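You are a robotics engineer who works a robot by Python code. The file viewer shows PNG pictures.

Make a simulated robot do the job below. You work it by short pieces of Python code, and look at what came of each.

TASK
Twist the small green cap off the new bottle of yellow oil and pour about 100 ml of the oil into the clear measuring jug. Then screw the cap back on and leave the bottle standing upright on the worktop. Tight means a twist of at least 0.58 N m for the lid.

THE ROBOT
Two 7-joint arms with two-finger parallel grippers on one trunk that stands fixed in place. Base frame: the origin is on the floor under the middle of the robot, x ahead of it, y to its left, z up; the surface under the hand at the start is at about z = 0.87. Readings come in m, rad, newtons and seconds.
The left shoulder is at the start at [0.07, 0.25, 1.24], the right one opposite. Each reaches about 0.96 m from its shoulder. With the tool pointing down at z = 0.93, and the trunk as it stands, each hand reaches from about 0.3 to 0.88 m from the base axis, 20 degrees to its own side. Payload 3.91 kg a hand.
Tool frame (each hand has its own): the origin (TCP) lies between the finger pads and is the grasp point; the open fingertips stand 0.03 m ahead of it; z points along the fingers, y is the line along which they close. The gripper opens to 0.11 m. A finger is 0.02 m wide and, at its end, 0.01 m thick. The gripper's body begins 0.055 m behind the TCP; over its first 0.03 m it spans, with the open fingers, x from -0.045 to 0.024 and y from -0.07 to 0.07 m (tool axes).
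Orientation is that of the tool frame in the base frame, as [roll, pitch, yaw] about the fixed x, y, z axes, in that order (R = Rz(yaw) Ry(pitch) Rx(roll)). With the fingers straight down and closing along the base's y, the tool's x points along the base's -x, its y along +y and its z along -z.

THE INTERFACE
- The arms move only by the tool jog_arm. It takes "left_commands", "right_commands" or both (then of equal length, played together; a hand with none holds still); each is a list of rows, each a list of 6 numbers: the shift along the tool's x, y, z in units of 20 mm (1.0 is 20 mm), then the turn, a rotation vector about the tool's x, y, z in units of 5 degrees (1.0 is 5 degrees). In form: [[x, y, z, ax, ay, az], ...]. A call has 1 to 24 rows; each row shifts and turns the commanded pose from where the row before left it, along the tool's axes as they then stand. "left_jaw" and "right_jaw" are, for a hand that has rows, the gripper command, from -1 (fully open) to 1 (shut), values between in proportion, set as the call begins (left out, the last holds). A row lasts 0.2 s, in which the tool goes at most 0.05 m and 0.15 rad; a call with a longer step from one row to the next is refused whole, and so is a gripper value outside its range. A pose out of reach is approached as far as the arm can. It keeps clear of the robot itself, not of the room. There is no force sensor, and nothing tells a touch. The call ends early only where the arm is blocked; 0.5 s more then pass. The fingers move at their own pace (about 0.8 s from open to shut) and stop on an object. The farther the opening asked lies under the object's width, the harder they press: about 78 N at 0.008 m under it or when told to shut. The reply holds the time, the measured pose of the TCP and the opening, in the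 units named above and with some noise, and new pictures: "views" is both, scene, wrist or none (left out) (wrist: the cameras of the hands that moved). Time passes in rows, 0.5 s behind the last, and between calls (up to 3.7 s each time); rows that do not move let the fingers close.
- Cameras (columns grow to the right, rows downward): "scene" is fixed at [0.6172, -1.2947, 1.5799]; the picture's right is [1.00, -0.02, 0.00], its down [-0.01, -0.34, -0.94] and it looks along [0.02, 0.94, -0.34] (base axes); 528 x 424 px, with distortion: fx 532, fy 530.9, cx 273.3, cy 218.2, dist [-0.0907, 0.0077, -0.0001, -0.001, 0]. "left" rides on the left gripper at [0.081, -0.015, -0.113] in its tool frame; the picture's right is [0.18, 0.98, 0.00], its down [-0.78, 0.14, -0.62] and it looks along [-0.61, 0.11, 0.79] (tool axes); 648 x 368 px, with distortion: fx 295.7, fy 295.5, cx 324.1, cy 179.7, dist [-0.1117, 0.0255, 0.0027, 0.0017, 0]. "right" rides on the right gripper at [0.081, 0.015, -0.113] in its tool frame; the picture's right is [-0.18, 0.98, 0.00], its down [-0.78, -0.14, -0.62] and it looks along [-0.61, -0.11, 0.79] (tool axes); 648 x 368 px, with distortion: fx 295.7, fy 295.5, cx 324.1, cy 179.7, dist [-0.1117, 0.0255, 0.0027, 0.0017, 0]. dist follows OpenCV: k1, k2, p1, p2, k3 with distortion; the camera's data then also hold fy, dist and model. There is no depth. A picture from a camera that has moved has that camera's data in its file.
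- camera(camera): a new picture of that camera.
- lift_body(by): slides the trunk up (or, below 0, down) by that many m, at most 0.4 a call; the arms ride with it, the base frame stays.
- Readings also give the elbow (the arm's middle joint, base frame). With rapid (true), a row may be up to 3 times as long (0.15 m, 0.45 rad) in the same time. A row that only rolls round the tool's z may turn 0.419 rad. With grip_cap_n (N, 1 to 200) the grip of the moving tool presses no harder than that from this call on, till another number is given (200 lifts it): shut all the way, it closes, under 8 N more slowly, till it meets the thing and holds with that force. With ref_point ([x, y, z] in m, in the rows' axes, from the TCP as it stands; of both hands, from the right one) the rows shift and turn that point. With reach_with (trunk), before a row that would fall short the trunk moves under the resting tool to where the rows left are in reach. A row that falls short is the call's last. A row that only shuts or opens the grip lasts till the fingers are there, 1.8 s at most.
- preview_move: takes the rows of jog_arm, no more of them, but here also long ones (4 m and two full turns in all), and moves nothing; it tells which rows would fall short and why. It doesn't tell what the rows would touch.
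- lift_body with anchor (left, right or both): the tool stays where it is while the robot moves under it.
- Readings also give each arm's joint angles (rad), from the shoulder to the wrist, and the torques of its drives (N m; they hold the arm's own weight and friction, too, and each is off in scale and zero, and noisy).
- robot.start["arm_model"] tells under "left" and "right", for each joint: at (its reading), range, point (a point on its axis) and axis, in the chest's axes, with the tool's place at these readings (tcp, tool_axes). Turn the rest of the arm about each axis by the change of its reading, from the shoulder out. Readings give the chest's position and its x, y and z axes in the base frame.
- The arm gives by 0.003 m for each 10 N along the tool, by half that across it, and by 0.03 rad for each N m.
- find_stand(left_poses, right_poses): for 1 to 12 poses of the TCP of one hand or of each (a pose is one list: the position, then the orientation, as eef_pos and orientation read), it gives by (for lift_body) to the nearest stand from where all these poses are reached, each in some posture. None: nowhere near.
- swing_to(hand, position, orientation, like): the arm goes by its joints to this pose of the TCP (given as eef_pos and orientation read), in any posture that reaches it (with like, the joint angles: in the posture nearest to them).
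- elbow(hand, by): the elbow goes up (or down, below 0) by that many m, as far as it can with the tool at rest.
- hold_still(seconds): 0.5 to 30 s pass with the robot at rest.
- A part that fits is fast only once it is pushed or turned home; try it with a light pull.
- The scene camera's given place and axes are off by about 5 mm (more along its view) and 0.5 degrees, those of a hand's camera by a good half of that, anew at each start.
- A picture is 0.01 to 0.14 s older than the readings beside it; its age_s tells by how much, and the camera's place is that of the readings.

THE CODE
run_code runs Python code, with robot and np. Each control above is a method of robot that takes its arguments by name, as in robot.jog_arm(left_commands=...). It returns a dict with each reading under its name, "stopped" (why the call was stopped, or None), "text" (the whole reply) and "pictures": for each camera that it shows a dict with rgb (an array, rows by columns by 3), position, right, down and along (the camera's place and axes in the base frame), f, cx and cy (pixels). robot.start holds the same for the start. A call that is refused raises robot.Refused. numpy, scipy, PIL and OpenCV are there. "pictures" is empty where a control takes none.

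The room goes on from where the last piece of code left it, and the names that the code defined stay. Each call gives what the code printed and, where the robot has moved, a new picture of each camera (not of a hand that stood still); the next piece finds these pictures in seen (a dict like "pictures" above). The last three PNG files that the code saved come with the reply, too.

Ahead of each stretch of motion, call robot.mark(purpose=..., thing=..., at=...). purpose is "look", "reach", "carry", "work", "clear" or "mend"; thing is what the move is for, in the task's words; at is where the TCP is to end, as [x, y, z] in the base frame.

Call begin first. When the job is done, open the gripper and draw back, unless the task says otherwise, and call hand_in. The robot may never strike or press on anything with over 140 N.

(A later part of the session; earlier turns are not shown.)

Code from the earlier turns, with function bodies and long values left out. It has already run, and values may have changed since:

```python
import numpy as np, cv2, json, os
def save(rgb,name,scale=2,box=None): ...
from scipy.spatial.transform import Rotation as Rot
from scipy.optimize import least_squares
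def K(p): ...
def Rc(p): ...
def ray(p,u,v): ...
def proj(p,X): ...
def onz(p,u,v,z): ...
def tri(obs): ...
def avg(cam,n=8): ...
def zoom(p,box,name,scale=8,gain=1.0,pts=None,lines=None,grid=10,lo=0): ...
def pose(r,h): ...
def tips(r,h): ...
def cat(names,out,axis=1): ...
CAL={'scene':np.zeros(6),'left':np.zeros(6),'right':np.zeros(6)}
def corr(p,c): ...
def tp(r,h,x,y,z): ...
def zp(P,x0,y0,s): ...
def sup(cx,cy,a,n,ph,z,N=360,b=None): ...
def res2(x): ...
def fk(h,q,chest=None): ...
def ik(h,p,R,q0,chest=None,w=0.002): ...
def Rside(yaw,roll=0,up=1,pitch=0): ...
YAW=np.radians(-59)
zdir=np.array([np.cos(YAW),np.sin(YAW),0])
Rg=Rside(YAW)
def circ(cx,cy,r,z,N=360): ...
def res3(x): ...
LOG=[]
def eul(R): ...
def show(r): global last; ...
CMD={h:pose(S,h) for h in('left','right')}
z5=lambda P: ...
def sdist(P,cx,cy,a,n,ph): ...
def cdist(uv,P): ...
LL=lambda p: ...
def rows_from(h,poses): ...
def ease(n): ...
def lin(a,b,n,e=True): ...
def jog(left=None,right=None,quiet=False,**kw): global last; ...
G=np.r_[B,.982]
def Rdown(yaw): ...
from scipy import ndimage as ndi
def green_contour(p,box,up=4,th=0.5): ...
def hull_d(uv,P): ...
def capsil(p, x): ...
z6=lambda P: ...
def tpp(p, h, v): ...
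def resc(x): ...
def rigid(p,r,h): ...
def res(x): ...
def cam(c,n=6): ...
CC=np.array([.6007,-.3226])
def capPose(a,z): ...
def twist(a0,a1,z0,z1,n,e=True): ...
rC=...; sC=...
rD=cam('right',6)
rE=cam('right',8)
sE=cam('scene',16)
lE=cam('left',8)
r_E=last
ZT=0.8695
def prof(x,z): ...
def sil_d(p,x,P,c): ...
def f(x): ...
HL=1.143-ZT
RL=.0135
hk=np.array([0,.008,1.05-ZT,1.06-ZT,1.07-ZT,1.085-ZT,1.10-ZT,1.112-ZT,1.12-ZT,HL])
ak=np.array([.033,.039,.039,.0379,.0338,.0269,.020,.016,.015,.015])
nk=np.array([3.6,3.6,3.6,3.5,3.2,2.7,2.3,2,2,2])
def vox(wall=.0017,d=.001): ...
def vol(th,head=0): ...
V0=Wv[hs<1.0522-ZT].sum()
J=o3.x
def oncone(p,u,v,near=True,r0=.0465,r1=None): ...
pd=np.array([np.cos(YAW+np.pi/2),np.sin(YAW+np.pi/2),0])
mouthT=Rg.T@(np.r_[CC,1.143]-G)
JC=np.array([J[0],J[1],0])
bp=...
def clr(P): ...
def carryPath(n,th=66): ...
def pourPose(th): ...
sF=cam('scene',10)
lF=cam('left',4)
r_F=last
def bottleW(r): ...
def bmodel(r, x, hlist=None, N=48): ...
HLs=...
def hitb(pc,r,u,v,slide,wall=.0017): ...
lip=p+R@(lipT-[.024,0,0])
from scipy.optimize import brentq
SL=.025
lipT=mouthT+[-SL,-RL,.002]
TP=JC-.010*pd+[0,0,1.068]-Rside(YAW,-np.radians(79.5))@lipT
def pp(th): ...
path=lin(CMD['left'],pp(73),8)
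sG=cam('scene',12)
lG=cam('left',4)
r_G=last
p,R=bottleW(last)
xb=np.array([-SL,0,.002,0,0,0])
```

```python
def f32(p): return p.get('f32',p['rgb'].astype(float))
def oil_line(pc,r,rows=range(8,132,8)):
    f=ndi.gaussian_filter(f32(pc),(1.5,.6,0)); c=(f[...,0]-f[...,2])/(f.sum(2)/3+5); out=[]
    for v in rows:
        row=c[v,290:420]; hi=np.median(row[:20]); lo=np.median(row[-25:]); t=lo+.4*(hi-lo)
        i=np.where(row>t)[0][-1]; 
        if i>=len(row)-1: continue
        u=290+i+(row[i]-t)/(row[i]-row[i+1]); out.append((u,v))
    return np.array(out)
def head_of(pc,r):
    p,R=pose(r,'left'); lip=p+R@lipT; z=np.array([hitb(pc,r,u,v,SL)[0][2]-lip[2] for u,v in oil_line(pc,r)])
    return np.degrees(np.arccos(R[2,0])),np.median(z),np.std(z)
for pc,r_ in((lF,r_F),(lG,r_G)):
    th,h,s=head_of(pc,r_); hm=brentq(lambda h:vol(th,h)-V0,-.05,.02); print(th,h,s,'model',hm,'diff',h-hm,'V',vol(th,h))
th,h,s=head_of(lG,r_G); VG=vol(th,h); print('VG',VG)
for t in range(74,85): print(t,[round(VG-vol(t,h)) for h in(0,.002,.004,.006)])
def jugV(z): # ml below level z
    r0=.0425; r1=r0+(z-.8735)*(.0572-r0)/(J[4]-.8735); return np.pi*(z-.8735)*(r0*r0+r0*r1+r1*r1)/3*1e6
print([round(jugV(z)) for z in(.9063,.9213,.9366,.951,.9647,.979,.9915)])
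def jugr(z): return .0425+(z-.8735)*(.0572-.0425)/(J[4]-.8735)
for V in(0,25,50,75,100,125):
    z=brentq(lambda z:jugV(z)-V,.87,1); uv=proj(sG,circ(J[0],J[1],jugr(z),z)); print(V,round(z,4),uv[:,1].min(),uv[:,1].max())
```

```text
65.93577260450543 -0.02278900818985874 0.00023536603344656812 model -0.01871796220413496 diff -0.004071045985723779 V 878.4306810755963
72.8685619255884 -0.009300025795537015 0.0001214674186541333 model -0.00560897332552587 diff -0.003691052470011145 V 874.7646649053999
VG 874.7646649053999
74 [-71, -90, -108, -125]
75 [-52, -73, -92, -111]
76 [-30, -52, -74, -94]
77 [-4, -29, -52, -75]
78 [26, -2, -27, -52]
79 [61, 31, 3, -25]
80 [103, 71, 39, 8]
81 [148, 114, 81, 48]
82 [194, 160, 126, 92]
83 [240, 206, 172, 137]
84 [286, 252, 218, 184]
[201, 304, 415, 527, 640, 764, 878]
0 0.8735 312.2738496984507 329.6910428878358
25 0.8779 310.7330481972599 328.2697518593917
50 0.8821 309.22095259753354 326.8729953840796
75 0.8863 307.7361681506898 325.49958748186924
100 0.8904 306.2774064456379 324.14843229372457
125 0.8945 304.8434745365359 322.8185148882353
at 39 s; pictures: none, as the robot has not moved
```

```python
import time
def chroma(p):
    f=ndi.gaussian_filter(f32(p)[290:335,340:392],(.4,1.0,0)); return (f[...,0]-f[...,2])/(f.sum(2)/3+5)
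cref=chroma(sG)
Vs=np.arange(0,205,5); cols=np.arange(353,362); TOP=[]
for V in Vs:
    z=brentq(lambda z:jugV(z)-V,.87,1); uv=proj(sG,circ(J[0],J[1],jugr(z),z)); far=uv[uv[:,1]<uv[:,1].mean()-2]; far=far[np.argsort(far[:,0])]
    TOP.append(np.interp(cols,far[:,0],far[:,1]))
TOP=np.array(TOP)
def jug_gauge(p):
    d=chroma(p)-cref; out=[]; pl=np.median(d[315-290:321-290,353-340:362-340])
    if pl<.06: return 0,pl
    for j,u in enumerate(cols):
        col=d[:,u-340]; i=318-290; t=.4*pl
        while i>0 and col[i]>t: i-=1
        v=290+i+(t-col[i])/max(col[i+1]-col[i],1e-6); out.append(np.interp(-v,-TOP[:,j],Vs))
    return np.median(out),pl
POUR=[]
def gauge(r):
    pc=corr(rigid(r['pictures']['left'],r,'left'),CAL['left']); th,h,s=head_of(pc,r); V=VG-vol(th,h); Vj,pl=jug_gauge(r['pictures']['scene'])
    POUR.append(dict(t=r['time_s'],th=th,h=h,s=s,V=V,Vj=Vj,pl=pl,r=r)); print('t %.2f tilt %.2f head %.1f sd %.1f V %.0f jug %.0f (%.2f)'%(r['time_s'],th,h*1e3,s*1e3,V,Vj,pl)); return POUR[-1]
t0=time.time(); head_of(lG,r_G); vol(78,0); jug_gauge(sG); print('compute',time.time()-t0)
robot.mark(purpose='work',thing='oil into the measuring jug',at=list(TP))
a=79.0
g_=gauge(jog(left=[pp(73+(a-73)*s) for s in ease(9)],quiet=True,views='both'))
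try:
    for k in range(30):
        q=0 if len(POUR)<3 else max(0,(POUR[-1]['V']-POUR[-3]['V'])/(POUR[-1]['t']-POUR[-3]['t']))
        if g_['V']+q*.9>=98 or (g_['Vj']>112 and g_['pl']>.15) or g_['s']>.003: break
        want=.0045 if g_['V']<65 else .0033
        if len(POUR)>=4 and q<2.5: want+=.002
        da=float(np.clip((want-g_['h'])/.0022,0,.45)); a1=min(a+da,83)
        g_=gauge(jog(left=[pp((a+a1)/2),pp(a1)],quiet=True,views='both')); a=a1
finally:
    r=jog(left=[pp(a+(73-a)*s) for s in(.3,.6,.8,.93,1)],views='both')
gauge(r)
sel=POUR[::max(1,len(POUR)//5)][:6]
for i,g2 in enumerate(sel): zoom(g2['r']['pictures']['scene'],(340,230,400,335),'t%d.png'%i,5,2)
cat(['t%d.png'%i for i in range(len(sel))],'a.png'); [os.remove('t%d.png'%i) for i in range(len(sel))]
sH=cam('scene',12); lH=cam('left',4); r_H=last
th,h,s=head_of(lH,r_H); print('bottle gauge',th,h,s,VG-vol(th,h),'jug',jug_gauge(sH))
zoom(sH,(335,280,400,340),'b.png',15,2.2,grid=5)
```

```text
compute 0.039016008377075195
t 40.80 tilt 79.00 head 4.1 sd 0.1 V 2 jug 0 (0.00)
t 41.30 tilt 79.00 head 2.7 sd 0.2 V 21 jug 0 (0.01)
t 42.10 tilt 79.51 head 4.6 sd 0.1 V 11 jug 7 (0.09)
t 42.60 tilt 79.51 head 4.3 sd 0.1 V 16 jug 56 (0.10)
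t 43.60 tilt 80.20 head 4.9 sd 0.3 V 33 jug 60 (0.10)
t 44.10 tilt 80.15 head 5.5 sd 0.2 V 22 jug 61 (0.12)
t 44.60 tilt 80.15 head 4.1 sd 0.1 V 43 jug 63 (0.14)
t 45.10 tilt 80.15 head 4.2 sd 0.1 V 42 jug 64 (0.15)
t 45.90 tilt 80.26 head 4.4 sd 0.2 V 43 jug 82 (0.13)
t 46.60 tilt 81.06 head 5.5 sd 0.3 V 59 jug 82 (0.14)
t 47.10 tilt 81.06 head 5.2 sd 0.3 V 63 jug 80 (0.15)
t 47.60 tilt 81.06 head 4.9 sd 0.3 V 68 jug 84 (0.18)
t 48.10 tilt 81.06 head 5.1 sd 0.2 V 66 jug 87 (0.18)
t 48.60 tilt 81.18 head 4.9 sd 0.1 V 74 jug 91 (0.19)
t 49.10 tilt 81.18 head 4.5 sd 0.2 V 80 jug 96 (0.19)
t 49.60 tilt 81.18 head 4.5 sd 0.2 V 81 jug 96 (0.21)
t 50.10 tilt 81.18 head 4.4 sd 0.2 V 82 jug 109 (0.18)
t 51.00 tilt 81.46 head 4.2 sd 0.1 V 99 jug 103 (0.22)
t 52.2 stopped None
  left [ 0.7622 -0.1938  1.0554] w 0.0744  err(mm) [ 0.4 -0.2 -0.6] rot(deg,tool) [ 0.12 -0.22 -0.1 ] 
    q [1.028, 0.049, -1.115, 1.108, -1.253, 0.155, 0.288] tau [32.17, -5.23, 11.2, 9.26, 0.55, -1.66, 0.51] elb [0.4172, 0.2504, 1.0388]
  right [ 0.603  -0.3219  1.246 ] w 0.0352  err(mm) [1.1 0.1 1. ] rot(deg,tool) [-0.09  0.11  0.2 ] 
    q [-0.866, 2.318, 1.061, 1.597, -1.115, 1.602, -2.918] tau [19.54, 7.61, 8.98, -3.93, 0.08, -0.02, 0.06] elb [0.2941, -0.5328, 1.418]
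t 52.20 tilt 73.10 head -16.4 sd 0.2 V 86 jug 112 (0.23)
bottle gauge 73.09774504364071 -0.016459016039403696 0.00019281391443526065 87.35715654103694 jug (np.float64(106.12542782315275), np.float64(0.08482406016078581))
at 53 s; pictures: scene, a.png, b.png
```

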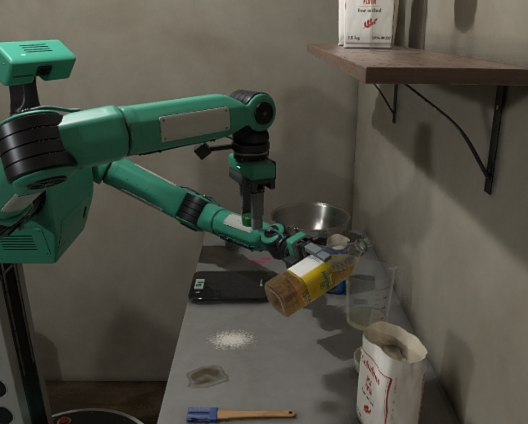

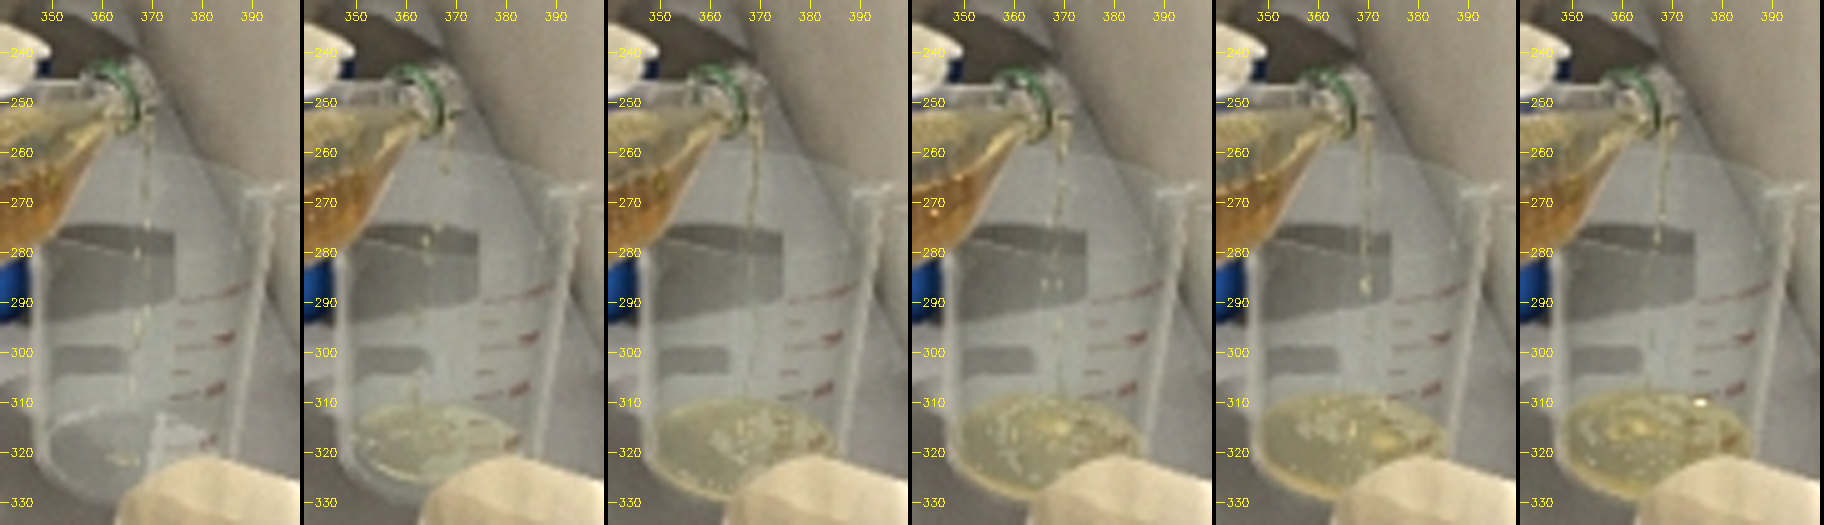

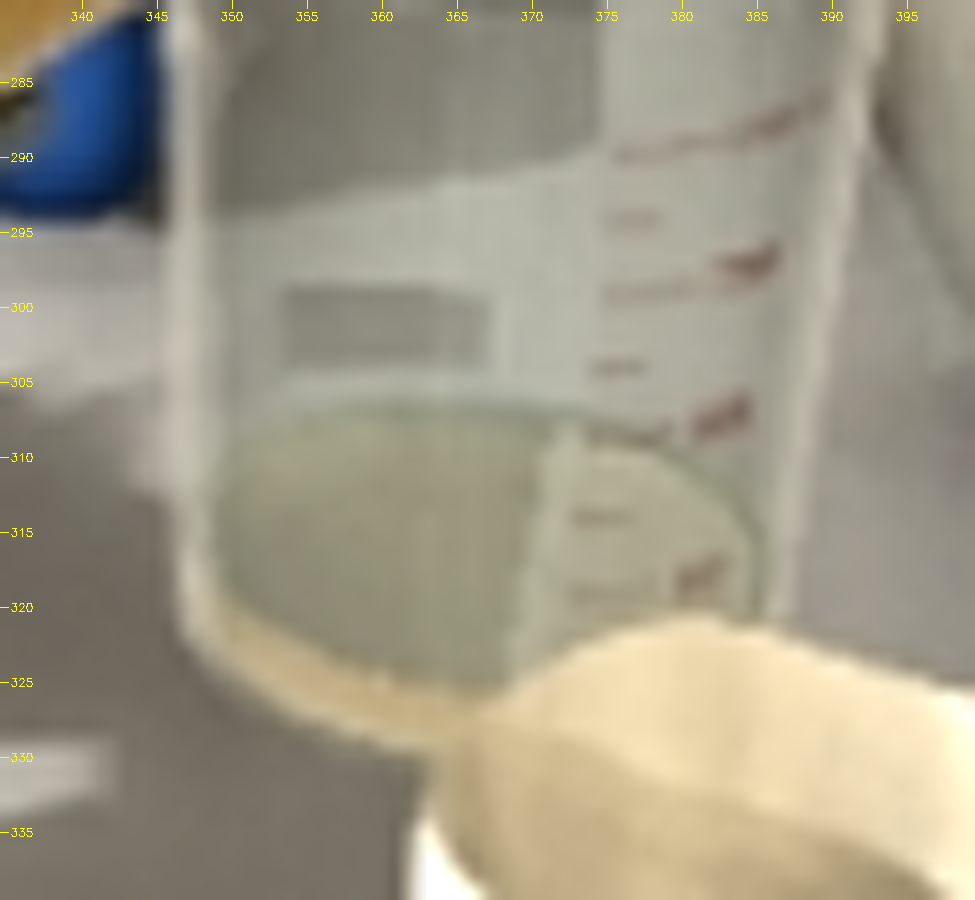

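```python
z15=lambda P:zp(P,335,280,15)
surf=z15([(215,510),(235,455),(290,420),(380,402),(480,403),(570,413),(660,440),(725,485),(758,545),(755,600),(232,592),(270,628),(330,661),(400,681),(460,689)])
f=lambda x:np.r_[cdist(proj(sH,circ(J[0]+x[2],J[1],x[0],x[1],1500)),surf)]
of=least_squares(f,[.046,.888,0],x_scale=.001); print('surface r,z,dx',of.x,of.fun.round(2))
# outer silhouette
sil=np.r_[z15([(178,100),(179,300),(180,450),(181,600),(893,10),(860,200),(826,400),(795,600)])]
def f2(x): return hull_d(proj(sH,np.r_[circ(J[0]+x[2],J[1],x[0],ZT,120),circ(J[0]+x[2],J[1],x[1],J[4],120)]),sil)
og=least_squares(f2,[.05,.059,0],x_scale=.001); print('outer r bottom, top',og.x,og.fun.round(2))
bot=z15([(235,660),(290,712),(350,740),(410,757)])
for rr in(.044,.046,.048):
    ob=least_squares(lambda x:cdist(proj(sH,circ(J[0],J[1],rr,x[0],1500)),bot),[.873],x_scale=.001); print('oil bottom edge',rr,ob.x,ob.fun.round(2))
mk=z15([(645,153),(630,219),(630,293),(620,368),(612,442),(602,517),(600,594)])
zs=[oncone(sH,u,v,r0=og.x[0])[2] for u,v in mk]; print(np.round(zs,4),np.round(np.diff(zs),4))
for wall in(.002,.003):
    ri=lambda z:og.x[0]+(z-ZT)*(og.x[1]-og.x[0])/(J[4]-ZT)-wall
    print([round(np.pi*ri((a+b)/2)**2*(a-b)*1e6) for a,b in zip(zs[:-1],zs[1:])],ri(of.x[1]))
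idx=[2,3,4,6,8,10,12,14,16,17,18]
ims=[]
for i in idx[:10]: zoom(POUR[i]['r']['pictures']['scene'],(342,298,390,334),'t%d.png'%i,7,3.2,lo=45,grid=5)
cat(['t%d.png'%i for i in idx[:5]],'u1.png');cat(['t%d.png'%i for i in idx[5:10]],'u2.png');cat(['u1.png','u2.png'],'a.png',0)
for n in ['t%d.png'%i for i in idx[:10]]+['u1.png','u2.png']: os.remove(n)
zoom(sH,(335,280,400,340),'b.png',15,3.2,lo=45,grid=5,lines=[proj(sH,circ(J[0]+of.x[2],J[1],of.x[0],of.x[1],60))])
```

```text
surface r,z,dx [0.0477 0.8884 0.0013] [ 0.94 -0.08 -0.36 -0.17  0.01 -0.25 -0.48 -0.24  0.39  0.36 -0.   -0.29 -0.45 -0.35 -0.17]
outer r bottom, top [0.0506 0.0593 0.0021] [ 0.04  0.02 -0.02 -0.05  0.02 -0.05 -0.07  0.11]
oil bottom edge 0.044 [0.8721] [ 0.41 -0.01 -0.1  -0.17]
oil bottom edge 0.046 [0.8737] [ 0.65 -0.01 -0.19 -0.28]
oil bottom edge 0.048 [0.8753] [ 0.84 -0.01 -0.26 -0.39]
[0.9917 0.9797 0.966  0.952  0.9381 0.9239 0.909 ] [-0.012  -0.0138 -0.0139 -0.0139 -0.0142 -0.0149]
[116, 130, 127, 123, 122, 123] 0.0497145187518353
[112, 125, 122, 119, 117, 119] 0.0487145187518353
at 53 s; pictures: a.png, b.png
```

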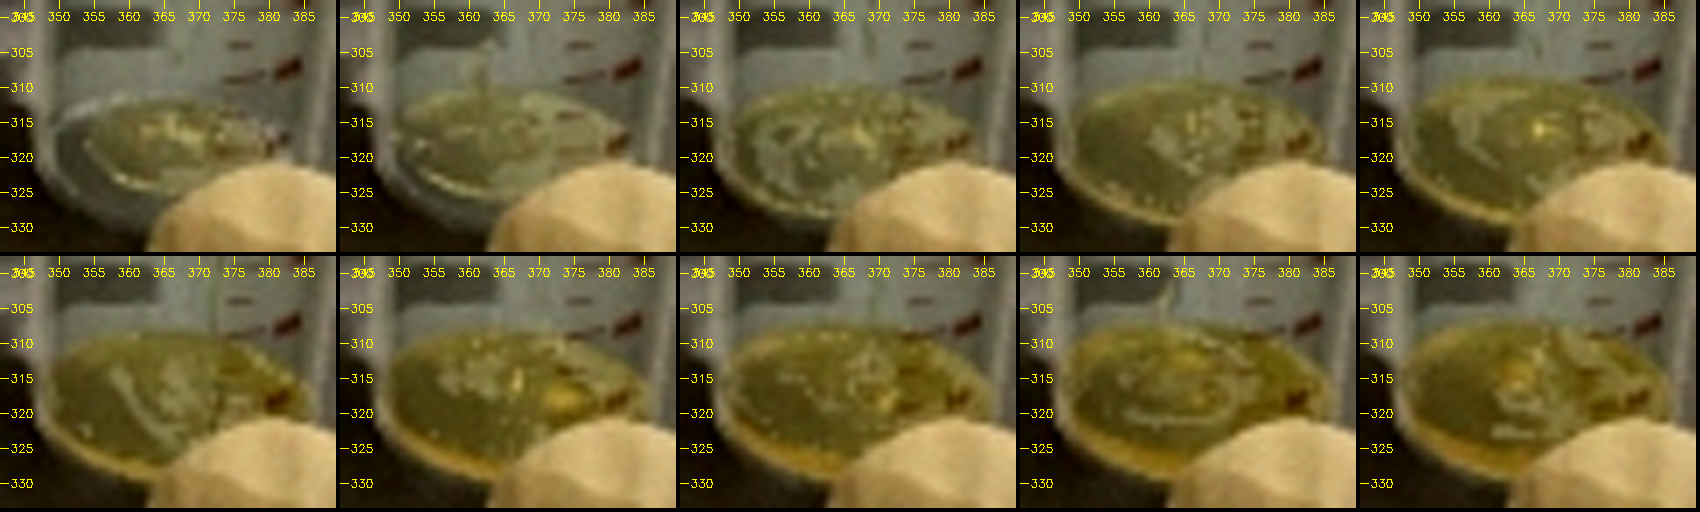

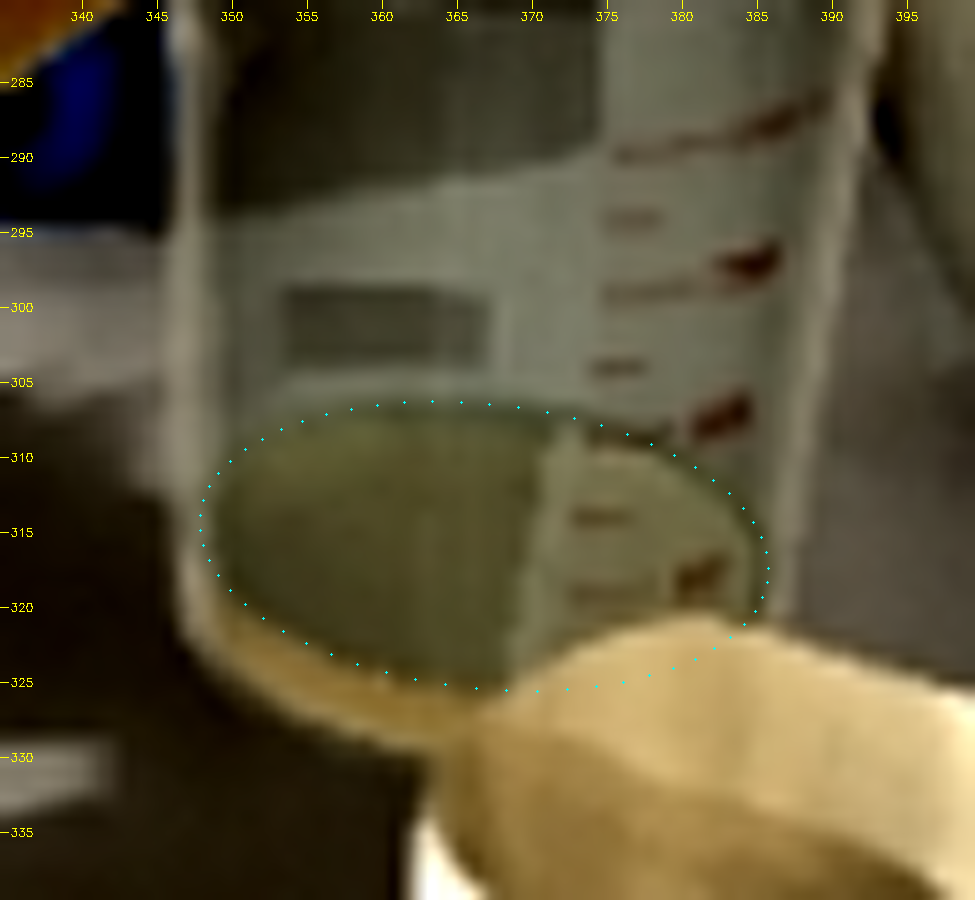

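```python
robot.mark(purpose='work',thing='oil into the measuring jug',at=list(TP))
a=81.6
path=[pp(73+(a-73)*s) for s in ease(9)]+[pp(a)]*7+[pp(a+(73-a)*s) for s in(.2,.5,.75,.92,1)]
r=jog(left=path,views='both'); gauge(r)
sI=cam('scene',12); lI=cam('left',4); r_I=last
th,h,s=head_of(lI,r_I); print('bottle gauge',th,h,s,VG-vol(th,h),'jug',jug_gauge(sI))
zoom(sI,(335,280,400,340),'b.png',15,3.2,lo=45,grid=5,lines=[proj(sI,circ(J[0]+of.x[2],J[1],of.x[0],of.x[1],60))])
zoom(sI,(255,225,410,370),'a.png',7,2,lines=[proj(sI,c) for c in bmodel(r_I,xb,HLs)])
```

```text
t 57.8 stopped None
  left [ 0.7611 -0.1934  1.0562] w 0.0744  err(mm) [-0.7  0.2  0.2] rot(deg,tool) [ 0.08 -0.33  0.19] 
    q [1.026, 0.049, -1.112, 1.108, -1.25, 0.161, 0.278] tau [31.74, -5.39, 11.34, 10.56, 0.79, -1.59, 0.64] elb [0.4158, 0.2529, 1.0379]
  right [ 0.603  -0.3218  1.246 ] w 0.0352  err(mm) [1.1 0.2 1. ] rot(deg,tool) [-0.09  0.11  0.2 ] 
    q [-0.866, 2.318, 1.061, 1.597, -1.115, 1.6, -2.918] tau [19.59, 7.85, 9.0, -3.72, 0.06, -0.03, 0.07] elb [0.2941, -0.5328, 1.418]
t 57.80 tilt 72.81 head -18.9 sd 0.2 V 109 jug 120 (0.19)
bottle gauge 72.81126614607531 -0.018150579686840418 0.00016332073705392308 99.72667249489109 jug (np.float64(116.72478359296085), np.float64(0.1980660368916723))
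at 58 s; pictures: scene, b.png, a.png
```

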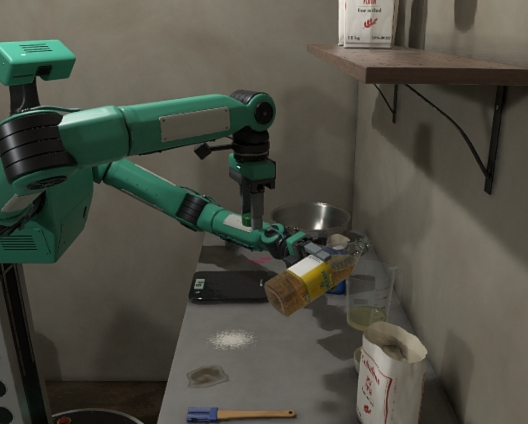

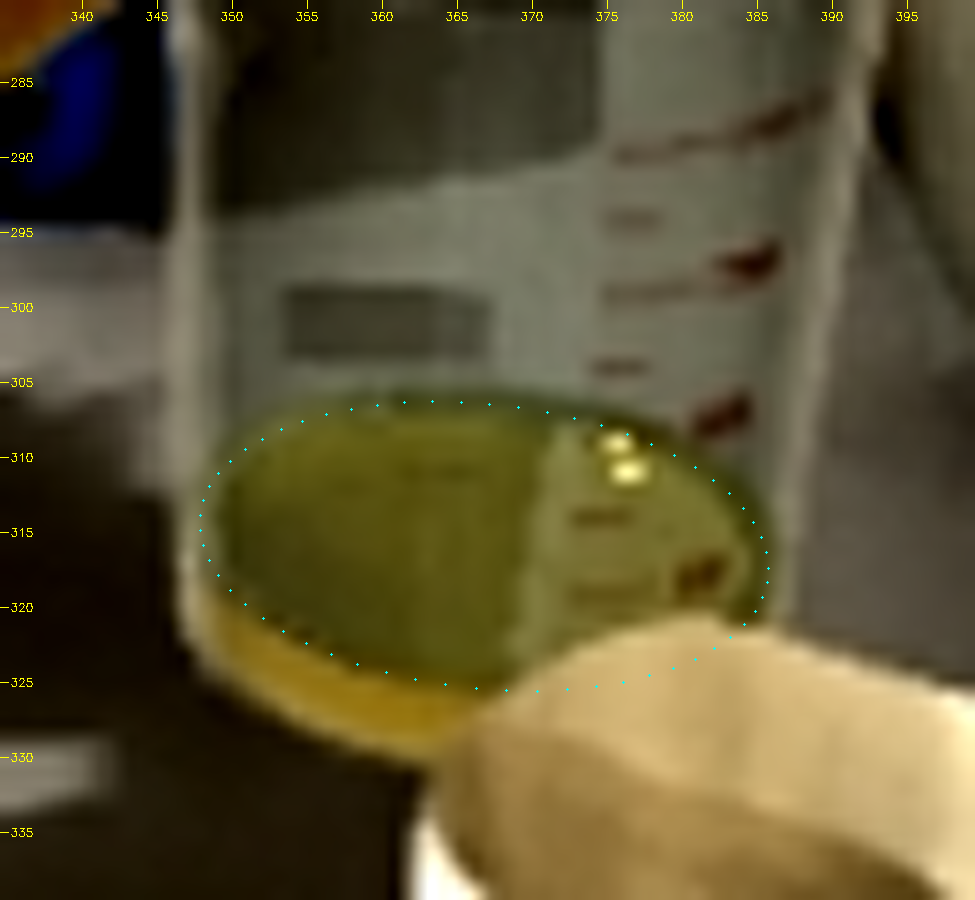

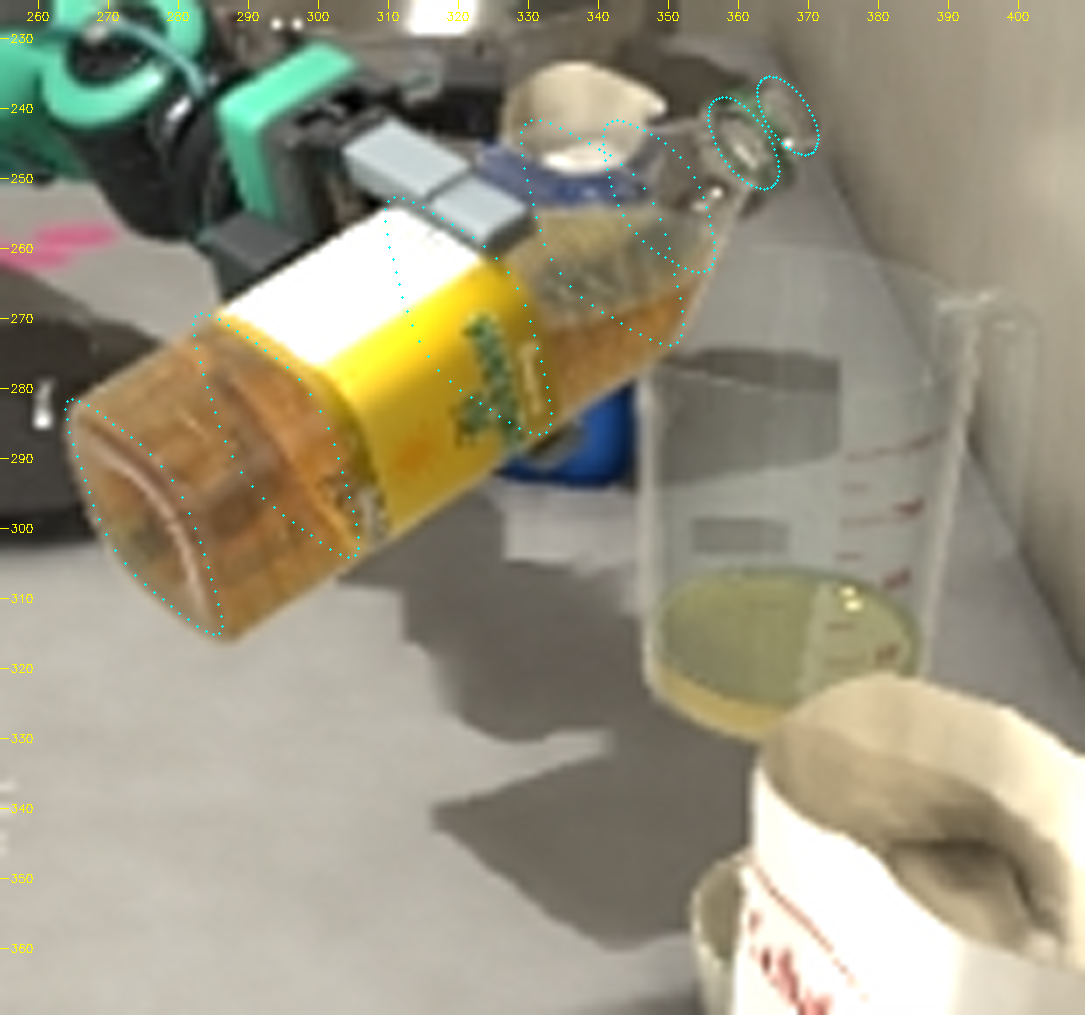

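```python
G2=G+[0,0,SL]-.001*zdir
def backPath(n):
    P0=TP; P3=G2+[0,0,.007]; P1=TP-.075*pd+[0,0,-.003]; P2=P3+[0,0,.03]+.01*pd; out=[]
    for s in ease(n):
        p=(1-s)**3*P0+3*(1-s)**2*s*P1+3*(1-s)*s*s*P2+s**3*P3
        u=np.clip(1-s/.93,0,1); out.append((p,Rside(YAW,-np.radians(73*u**1.25))))
    return out
path=backPath(24)
c=np.array([clr(P) for P in path]); print(c.round(3).T)
print(robot.preview_move(left_commands=rows_from('left',path))['text'])
assert c[:,0].min()>.005 and c[:,1].min()>.015 and c[:,2].min()>.03
robot.mark(purpose='carry',thing='bottle of oil',at=list(G2))
r=jog(left=path)
sJ=cam('scene',12); lJ=cam('left',4); rJ=cam('right',6); r_J=last
zoom(sJ,(210,235,300,395),'t1.png',6,1.7,lines=[proj(sJ,c) for c in bmodel(r_J,xb,HLs)]);zoom(sE,(210,235,300,395),'t2.png',6,1.7,lines=[proj(sE,c) for c in bmodel(r_E,np.zeros(6),HLs)]);cat(['t1.png','t2.png'],'a.png')
zoom(rJ,(260,0,400,140),'t1.png',5,1.8);zoom(rE,(260,0,400,140),'t2.png',5,1.8);cat(['t1.png','t2.png'],'b.png');os.remove('t1.png');os.remove('t2.png')
zoom(lJ,(180,0,500,250),'c.png',4,1.6,grid=20)
```

```text
[[0.111 0.108 0.104 0.099 0.092 0.085 0.077 0.069 0.06  0.052 0.045 0.039 0.034 0.029 0.025 0.022 0.02  0.017 0.015 0.013 0.01  0.009 0.007 0.007]
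 [0.024 0.026 0.03  0.036 0.045 0.055 0.068 0.083 0.099 0.117 0.136 0.154 0.172 0.188 0.202 0.214 0.223 0.23  0.235 0.237 0.239 0.24  0.241 0.241]
 [0.173 0.174 0.177 0.181 0.183 0.184 0.181 0.175 0.164 0.149 0.135 0.123 0.106 0.084 0.066 0.054 0.049 0.051 0.055 0.059 0.061 0.063 0.064 0.064]]
every row is in reach
t 64.0 stopped None
  left [ 0.6027 -0.3225  1.0139] w 0.0743  err(mm) [ 1.5 -0.2 -0.1] rot(deg,tool) [-0.22 -0.2  -0.26] 
    q [1.475, -0.161, -2.063, 1.328, -0.716, -0.667, -0.714] tau [28.88, -2.91, 13.11, 0.32, -1.06, -2.16, 0.3] elb [0.4578, 0.1694, 1.1927]
  right [ 0.6029 -0.3219  1.2461] w 0.0352  err(mm) [1.  0.1 1.1] rot(deg,tool) [-0.09  0.11  0.2 ] 
    q [-0.869, 2.32, 1.075, 1.59, -1.117, 1.613, -2.918] tau [19.5, 7.87, 8.97, -3.74, 0.11, 0.01, 0.07] elb [0.2947, -0.5285, 1.4156]
at 64 s; pictures: scene, left, a.png, b.png, c.png
```

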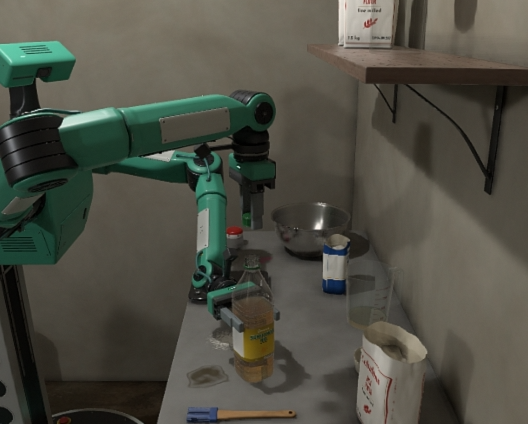

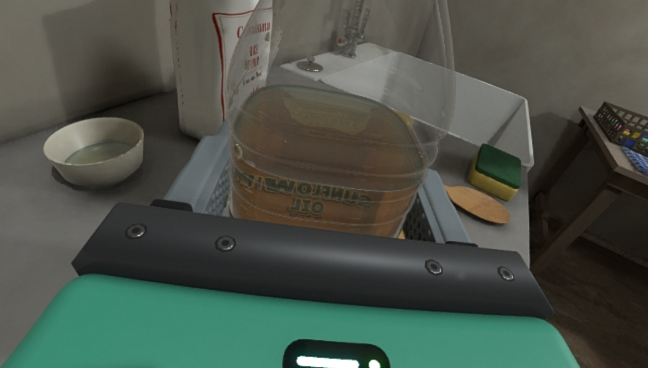

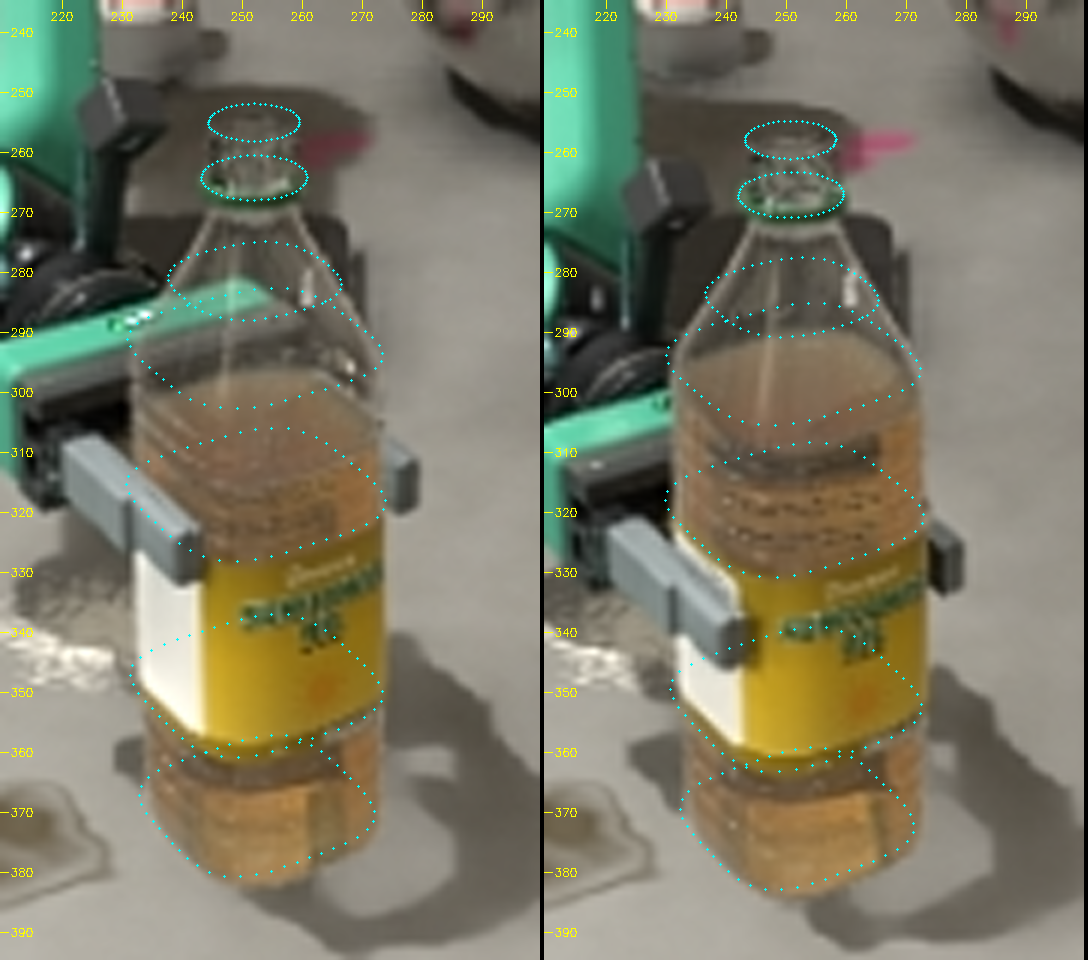

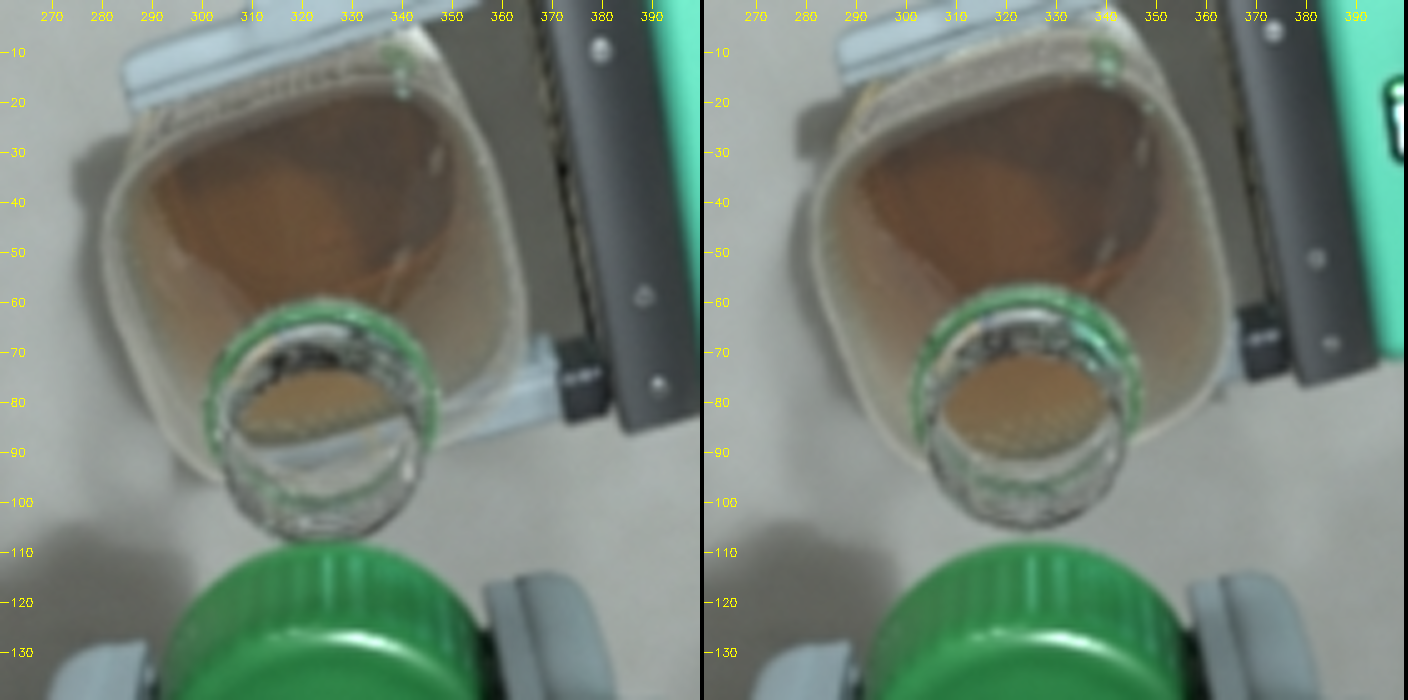

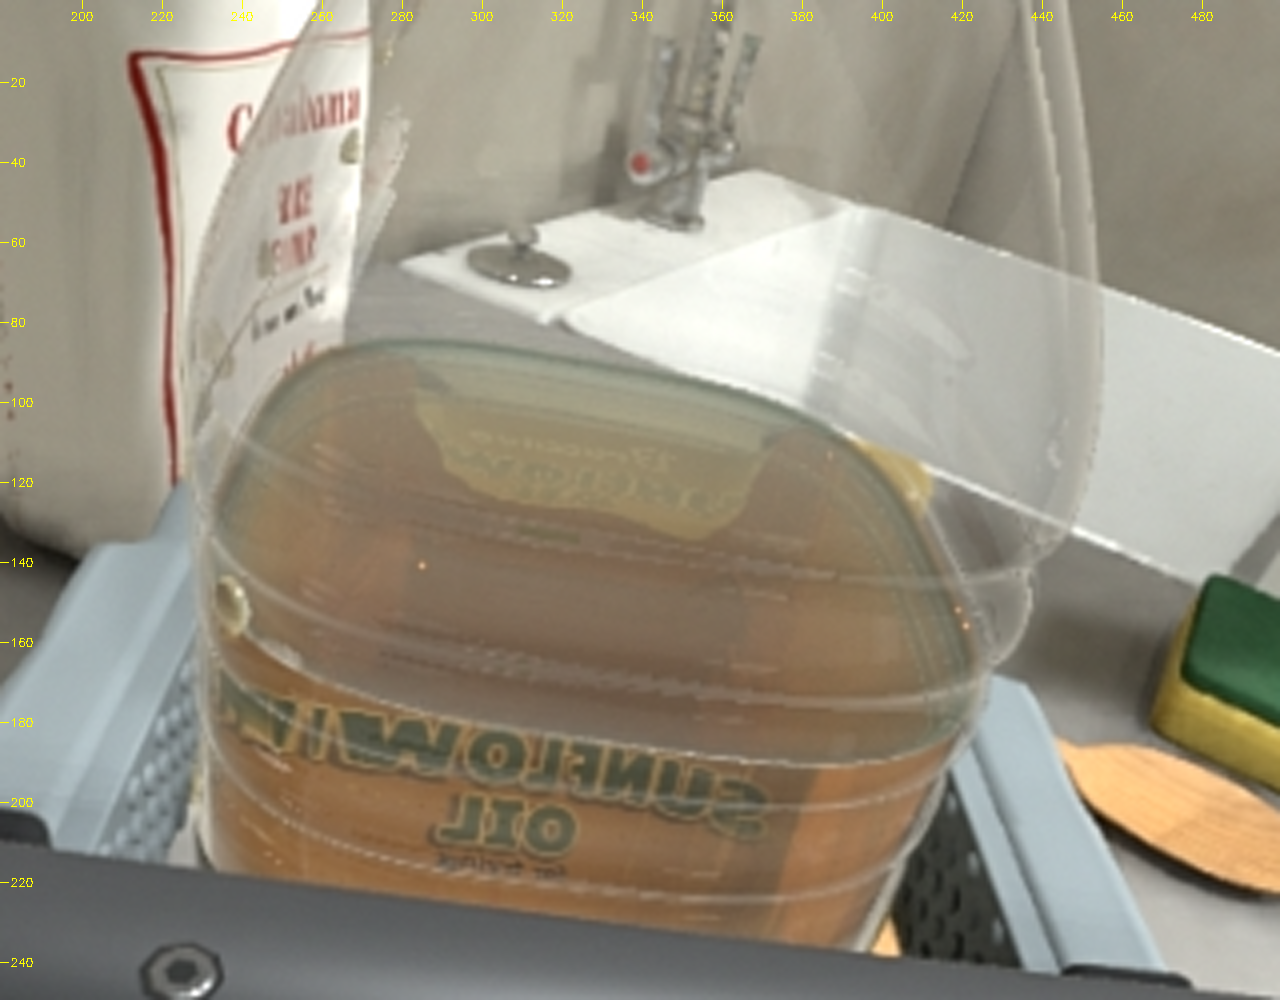

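```python
print([hitb(lJ,r_J,u,v,SL) for u,v in zp([(400,690),(600,740),(800,767)],180,0,4)])
robot.mark(purpose='carry',thing='bottle of oil and its green cap',at=list(G2))
n=8
pl=lin(CMD['left'],(G2+[0,0,.0003],Rg),4); pl+= [pl[-1]]*(n-4)
pr=lin(CMD['right'],capPose(337,1.181),n)
r=jog(left=pl,right=pr)
sK=cam('scene',12); rK=cam('right',8); lK=cam('left',4); r_K=last
zoom(sK,(215,225,295,395),'t1.png',6,1.7,lines=[proj(sK,c) for c in bmodel(r_K,xb,HLs)]);zoom(sE,(215,225,295,395),'t2.png',6,1.7,lines=[proj(sE,c) for c in bmodel(r_E,np.zeros(6),HLs)]);cat(['t1.png','t2.png'],'a.png')
zoom(rK,(280,70,370,160),'t1.png',8,1.8);zoom(rD,(280,70,370,160),'t2.png',8,1.8);cat(['t1.png','t2.png'],'b.png');os.remove('t1.png');os.remove('t2.png')
```

```text
[(array([ 0.5972, -0.2819,  1.0402]), np.float64(0.16374992616749753)), (array([ 0.5839, -0.2893,  1.0386]), np.float64(0.1620827415035988)), (array([ 0.5706, -0.2976,  1.0385]), np.float64(0.1618996243179947))]
t 65.9 stopped None
  left [ 0.6016 -0.3221  1.0096] w 0.0743  err(mm) [0.4 0.2 2.3] rot(deg,tool) [-0.05 -0.27 -0.04] 
    q [1.463, -0.164, -2.065, 1.318, -0.728, -0.663, -0.712] tau [23.28, -2.56, 7.6, 1.71, -0.43, -0.71, 0.43] elb [0.4583, 0.1671, 1.1853]
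  right [ 0.6017 -0.3222  1.182 ] w 0.0352  err(mm) [-0.2 -0.2  1. ] rot(deg,tool) [-0.09 -0.    0.2 ] 
    q [-0.93, 2.293, 1.018, 1.665, -1.171, 1.494, -2.892] tau [19.22, 6.97, 9.08, -3.18, 0.01, -0.11, 0.08] elb [0.2974, -0.5355, 1.3927]
at 66 s; pictures: scene, right, left, a.png, b.png
```

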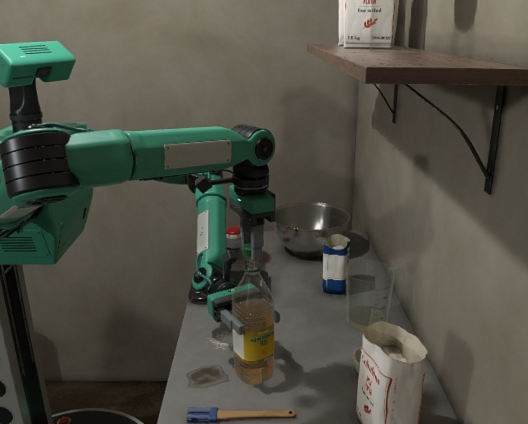

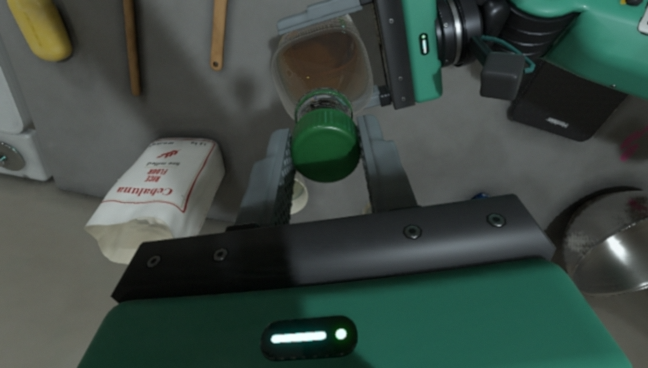

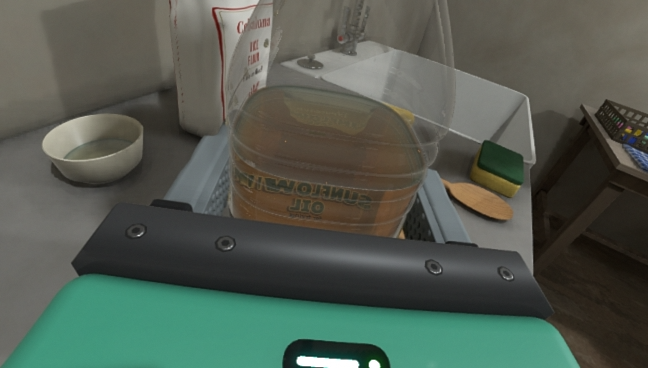

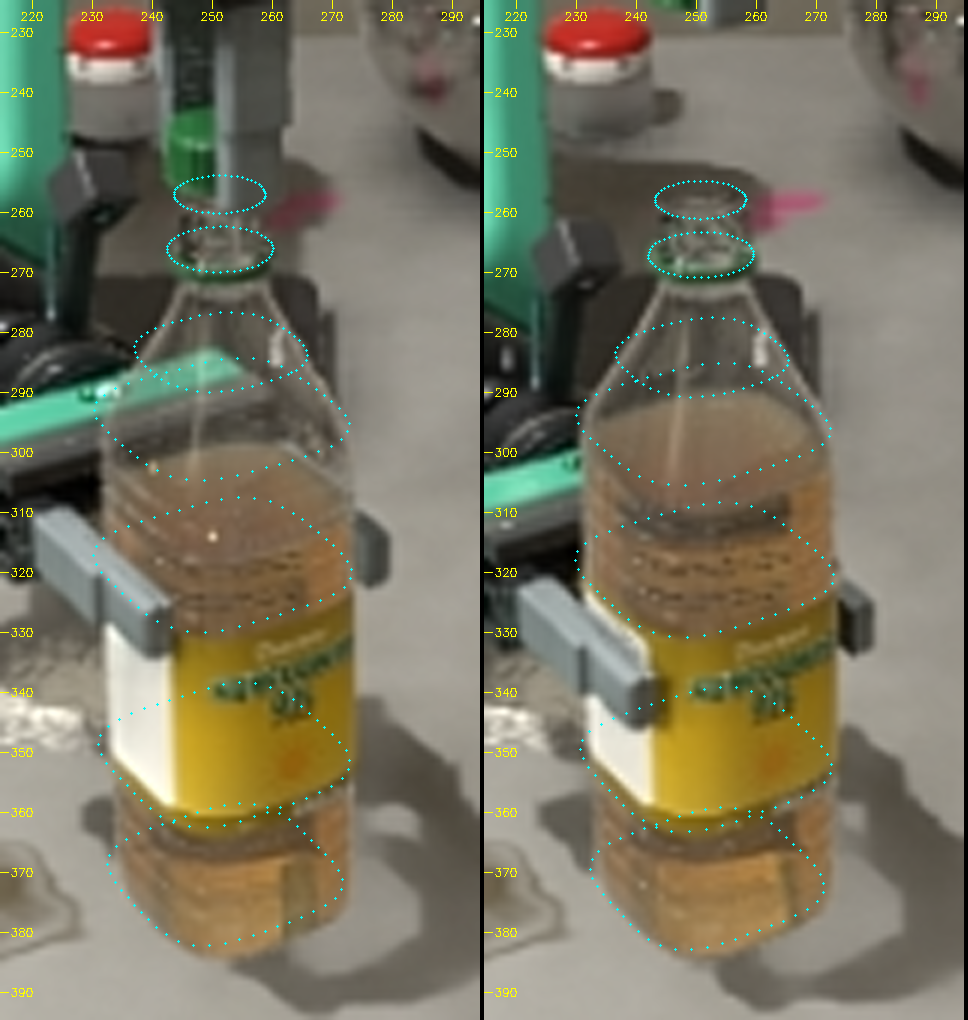

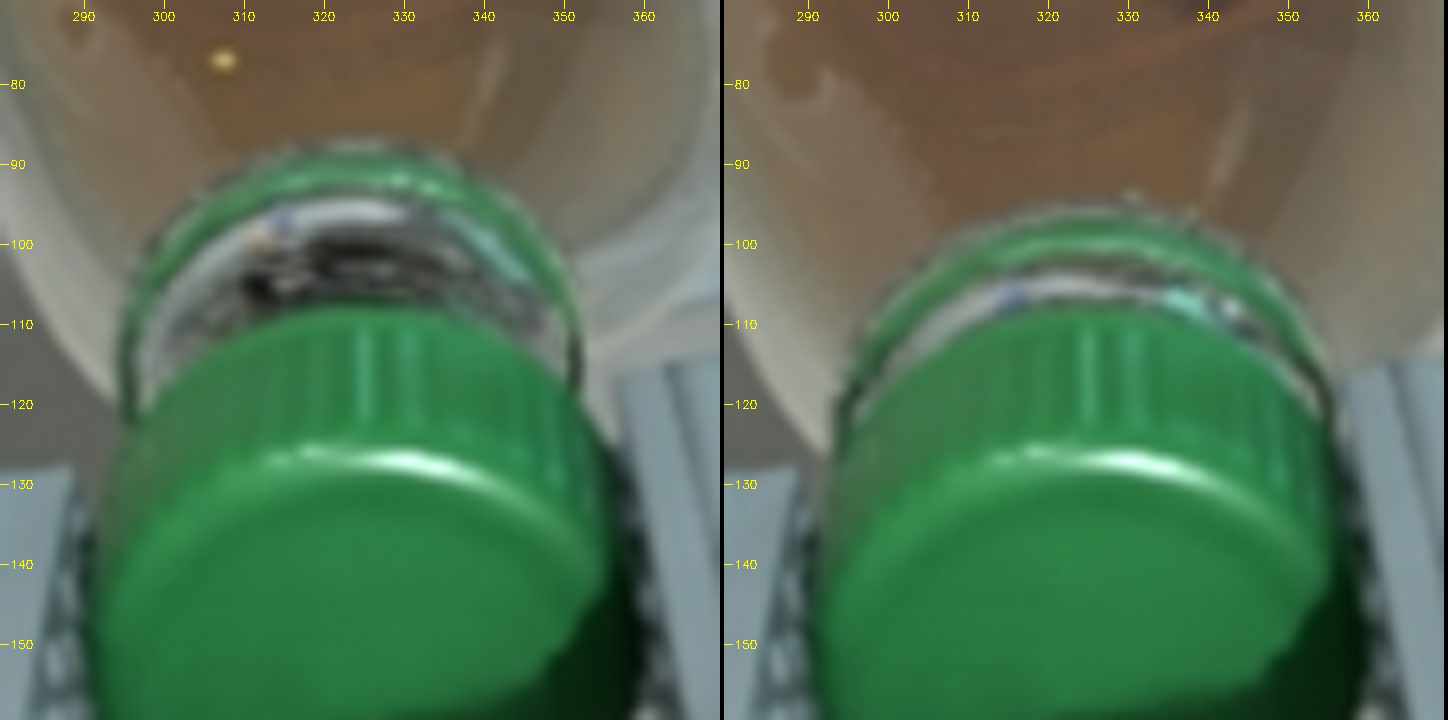

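```python
def ring_pts(p,c0,rad,angs):
    f=f32(p); out=[]
    g=(f[...,1]-.5*(f[...,0]+f[...,2]))/(f.sum(2)/3+12)
    for a in np.radians(angs):
        t=np.linspace(rad-4,rad+4,81); u=c0[0]+t*np.sin(a); v=c0[1]-t*np.cos(a)*.93
        s=ndi.map_coordinates(g,[v,u],order=3); w=np.clip(s-.5*s.max(),0,None); k=(w*t).sum()/w.sum()
        out.append((c0[0]+k*np.sin(a),c0[1]-k*np.cos(a)*.93))
    return np.array(out)
r_D=[x for x in LOG if abs(x['time_s']-27.8)<.06][0]
A=np.arange(-70,71,10)
for nm,p,r_,c0,rad in(('D',rD,r_D,(324.5,126.5),29.5),('K',rK,r_K,(323.5,116),27),('E',rE,r_E,(324.2,78.7),21.5)):
    P=ring_pts(p,c0,rad,A if nm!='D' else np.arange(-55,56,10))
    o_=least_squares(lambda x:cdist(proj(p,circ(x[0],x[1],.0168,1.124,1500)),P),CC,x_scale=.001)
    tp_,R=pose(r_,'right'); print(nm,o_.x,'in tool',(R.T@(np.r_[o_.x,1.124]-tp_))[:2],'tcp-ring',tp_[:2]-o_.x,o_.fun.std())
P=ring_pts(rD,(325,137),26,np.arange(-50,51,10))
```

```text
D [ 0.6008 -0.3223] in tool [0.0015 0.0004] tcp-ring [0.0016 0.0002] 0.22526419447071372
K [ 0.6021 -0.3229] in tool [-0.     -0.0009] tcp-ring [-0.0004  0.0007] 0.41820691489327
E [ 0.6007 -0.3228] in tool [ 0.0012 -0.0009] tcp-ring [0.0008 0.0011] 0.19532360457770004
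at 66 s; pictures: none, as the robot has not moved
```

```python
CC=np.array([.6022,-.3230])
p0=CMD['right']; tgt=capPose(337,1.158); path=[]
for s,sx in zip(ease(8),[.5,1,1,1,1,1,1,1]):
    p=p0[0]+(tgt[0]-p0[0])*[sx,sx,s]; path.append((p,tgt[1]))
robot.mark(purpose='carry',thing='green cap',at=list(tgt[0]))
r=jog(right=path)
sL=cam('scene',12); rL=cam('right',8); r_L=last
zoom(sL,(225,235,280,290),'t1.png',11,1.8); zoom(sC,(225,235,280,290),'t2.png',11,1.8);cat(['t1.png','t2.png'],'a.png')
zoom(rL,(280,85,370,195),'t1.png',7,1.8);zoom(rC,(280,85,370,195),'t2.png',7,1.8);cat(['t1.png','t2.png'],'b.png');os.remove('t1.png');os.remove('t2.png')
```

```text
t 67.7 stopped None
  left [ 0.6016 -0.3218  1.0096] w 0.0744  err(mm) [0.4 0.5 2.3] rot(deg,tool) [-0.05 -0.08 -0.07] 
    q [1.461, -0.162, -2.065, 1.316, -0.731, -0.665, -0.709] tau [23.24, -2.57, 8.23, 2.0, -0.64, -0.57, 0.34] elb [0.4608, 0.1671, 1.1885]
  right [ 0.6024 -0.3215  1.16  ] w 0.0352  err(mm) [-1.   0.9  2. ] rot(deg,tool) [0.03 0.11 0.2 ] 
    q [-0.955, 2.292, 0.998, 1.676, -1.19, 1.454, -2.889] tau [18.24, 8.05, 8.25, -3.35, 0.02, -0.59, 0.09] elb [0.3018, -0.5413, 1.3907]
at 68 s; pictures: scene, right, left, a.png, b.png
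```

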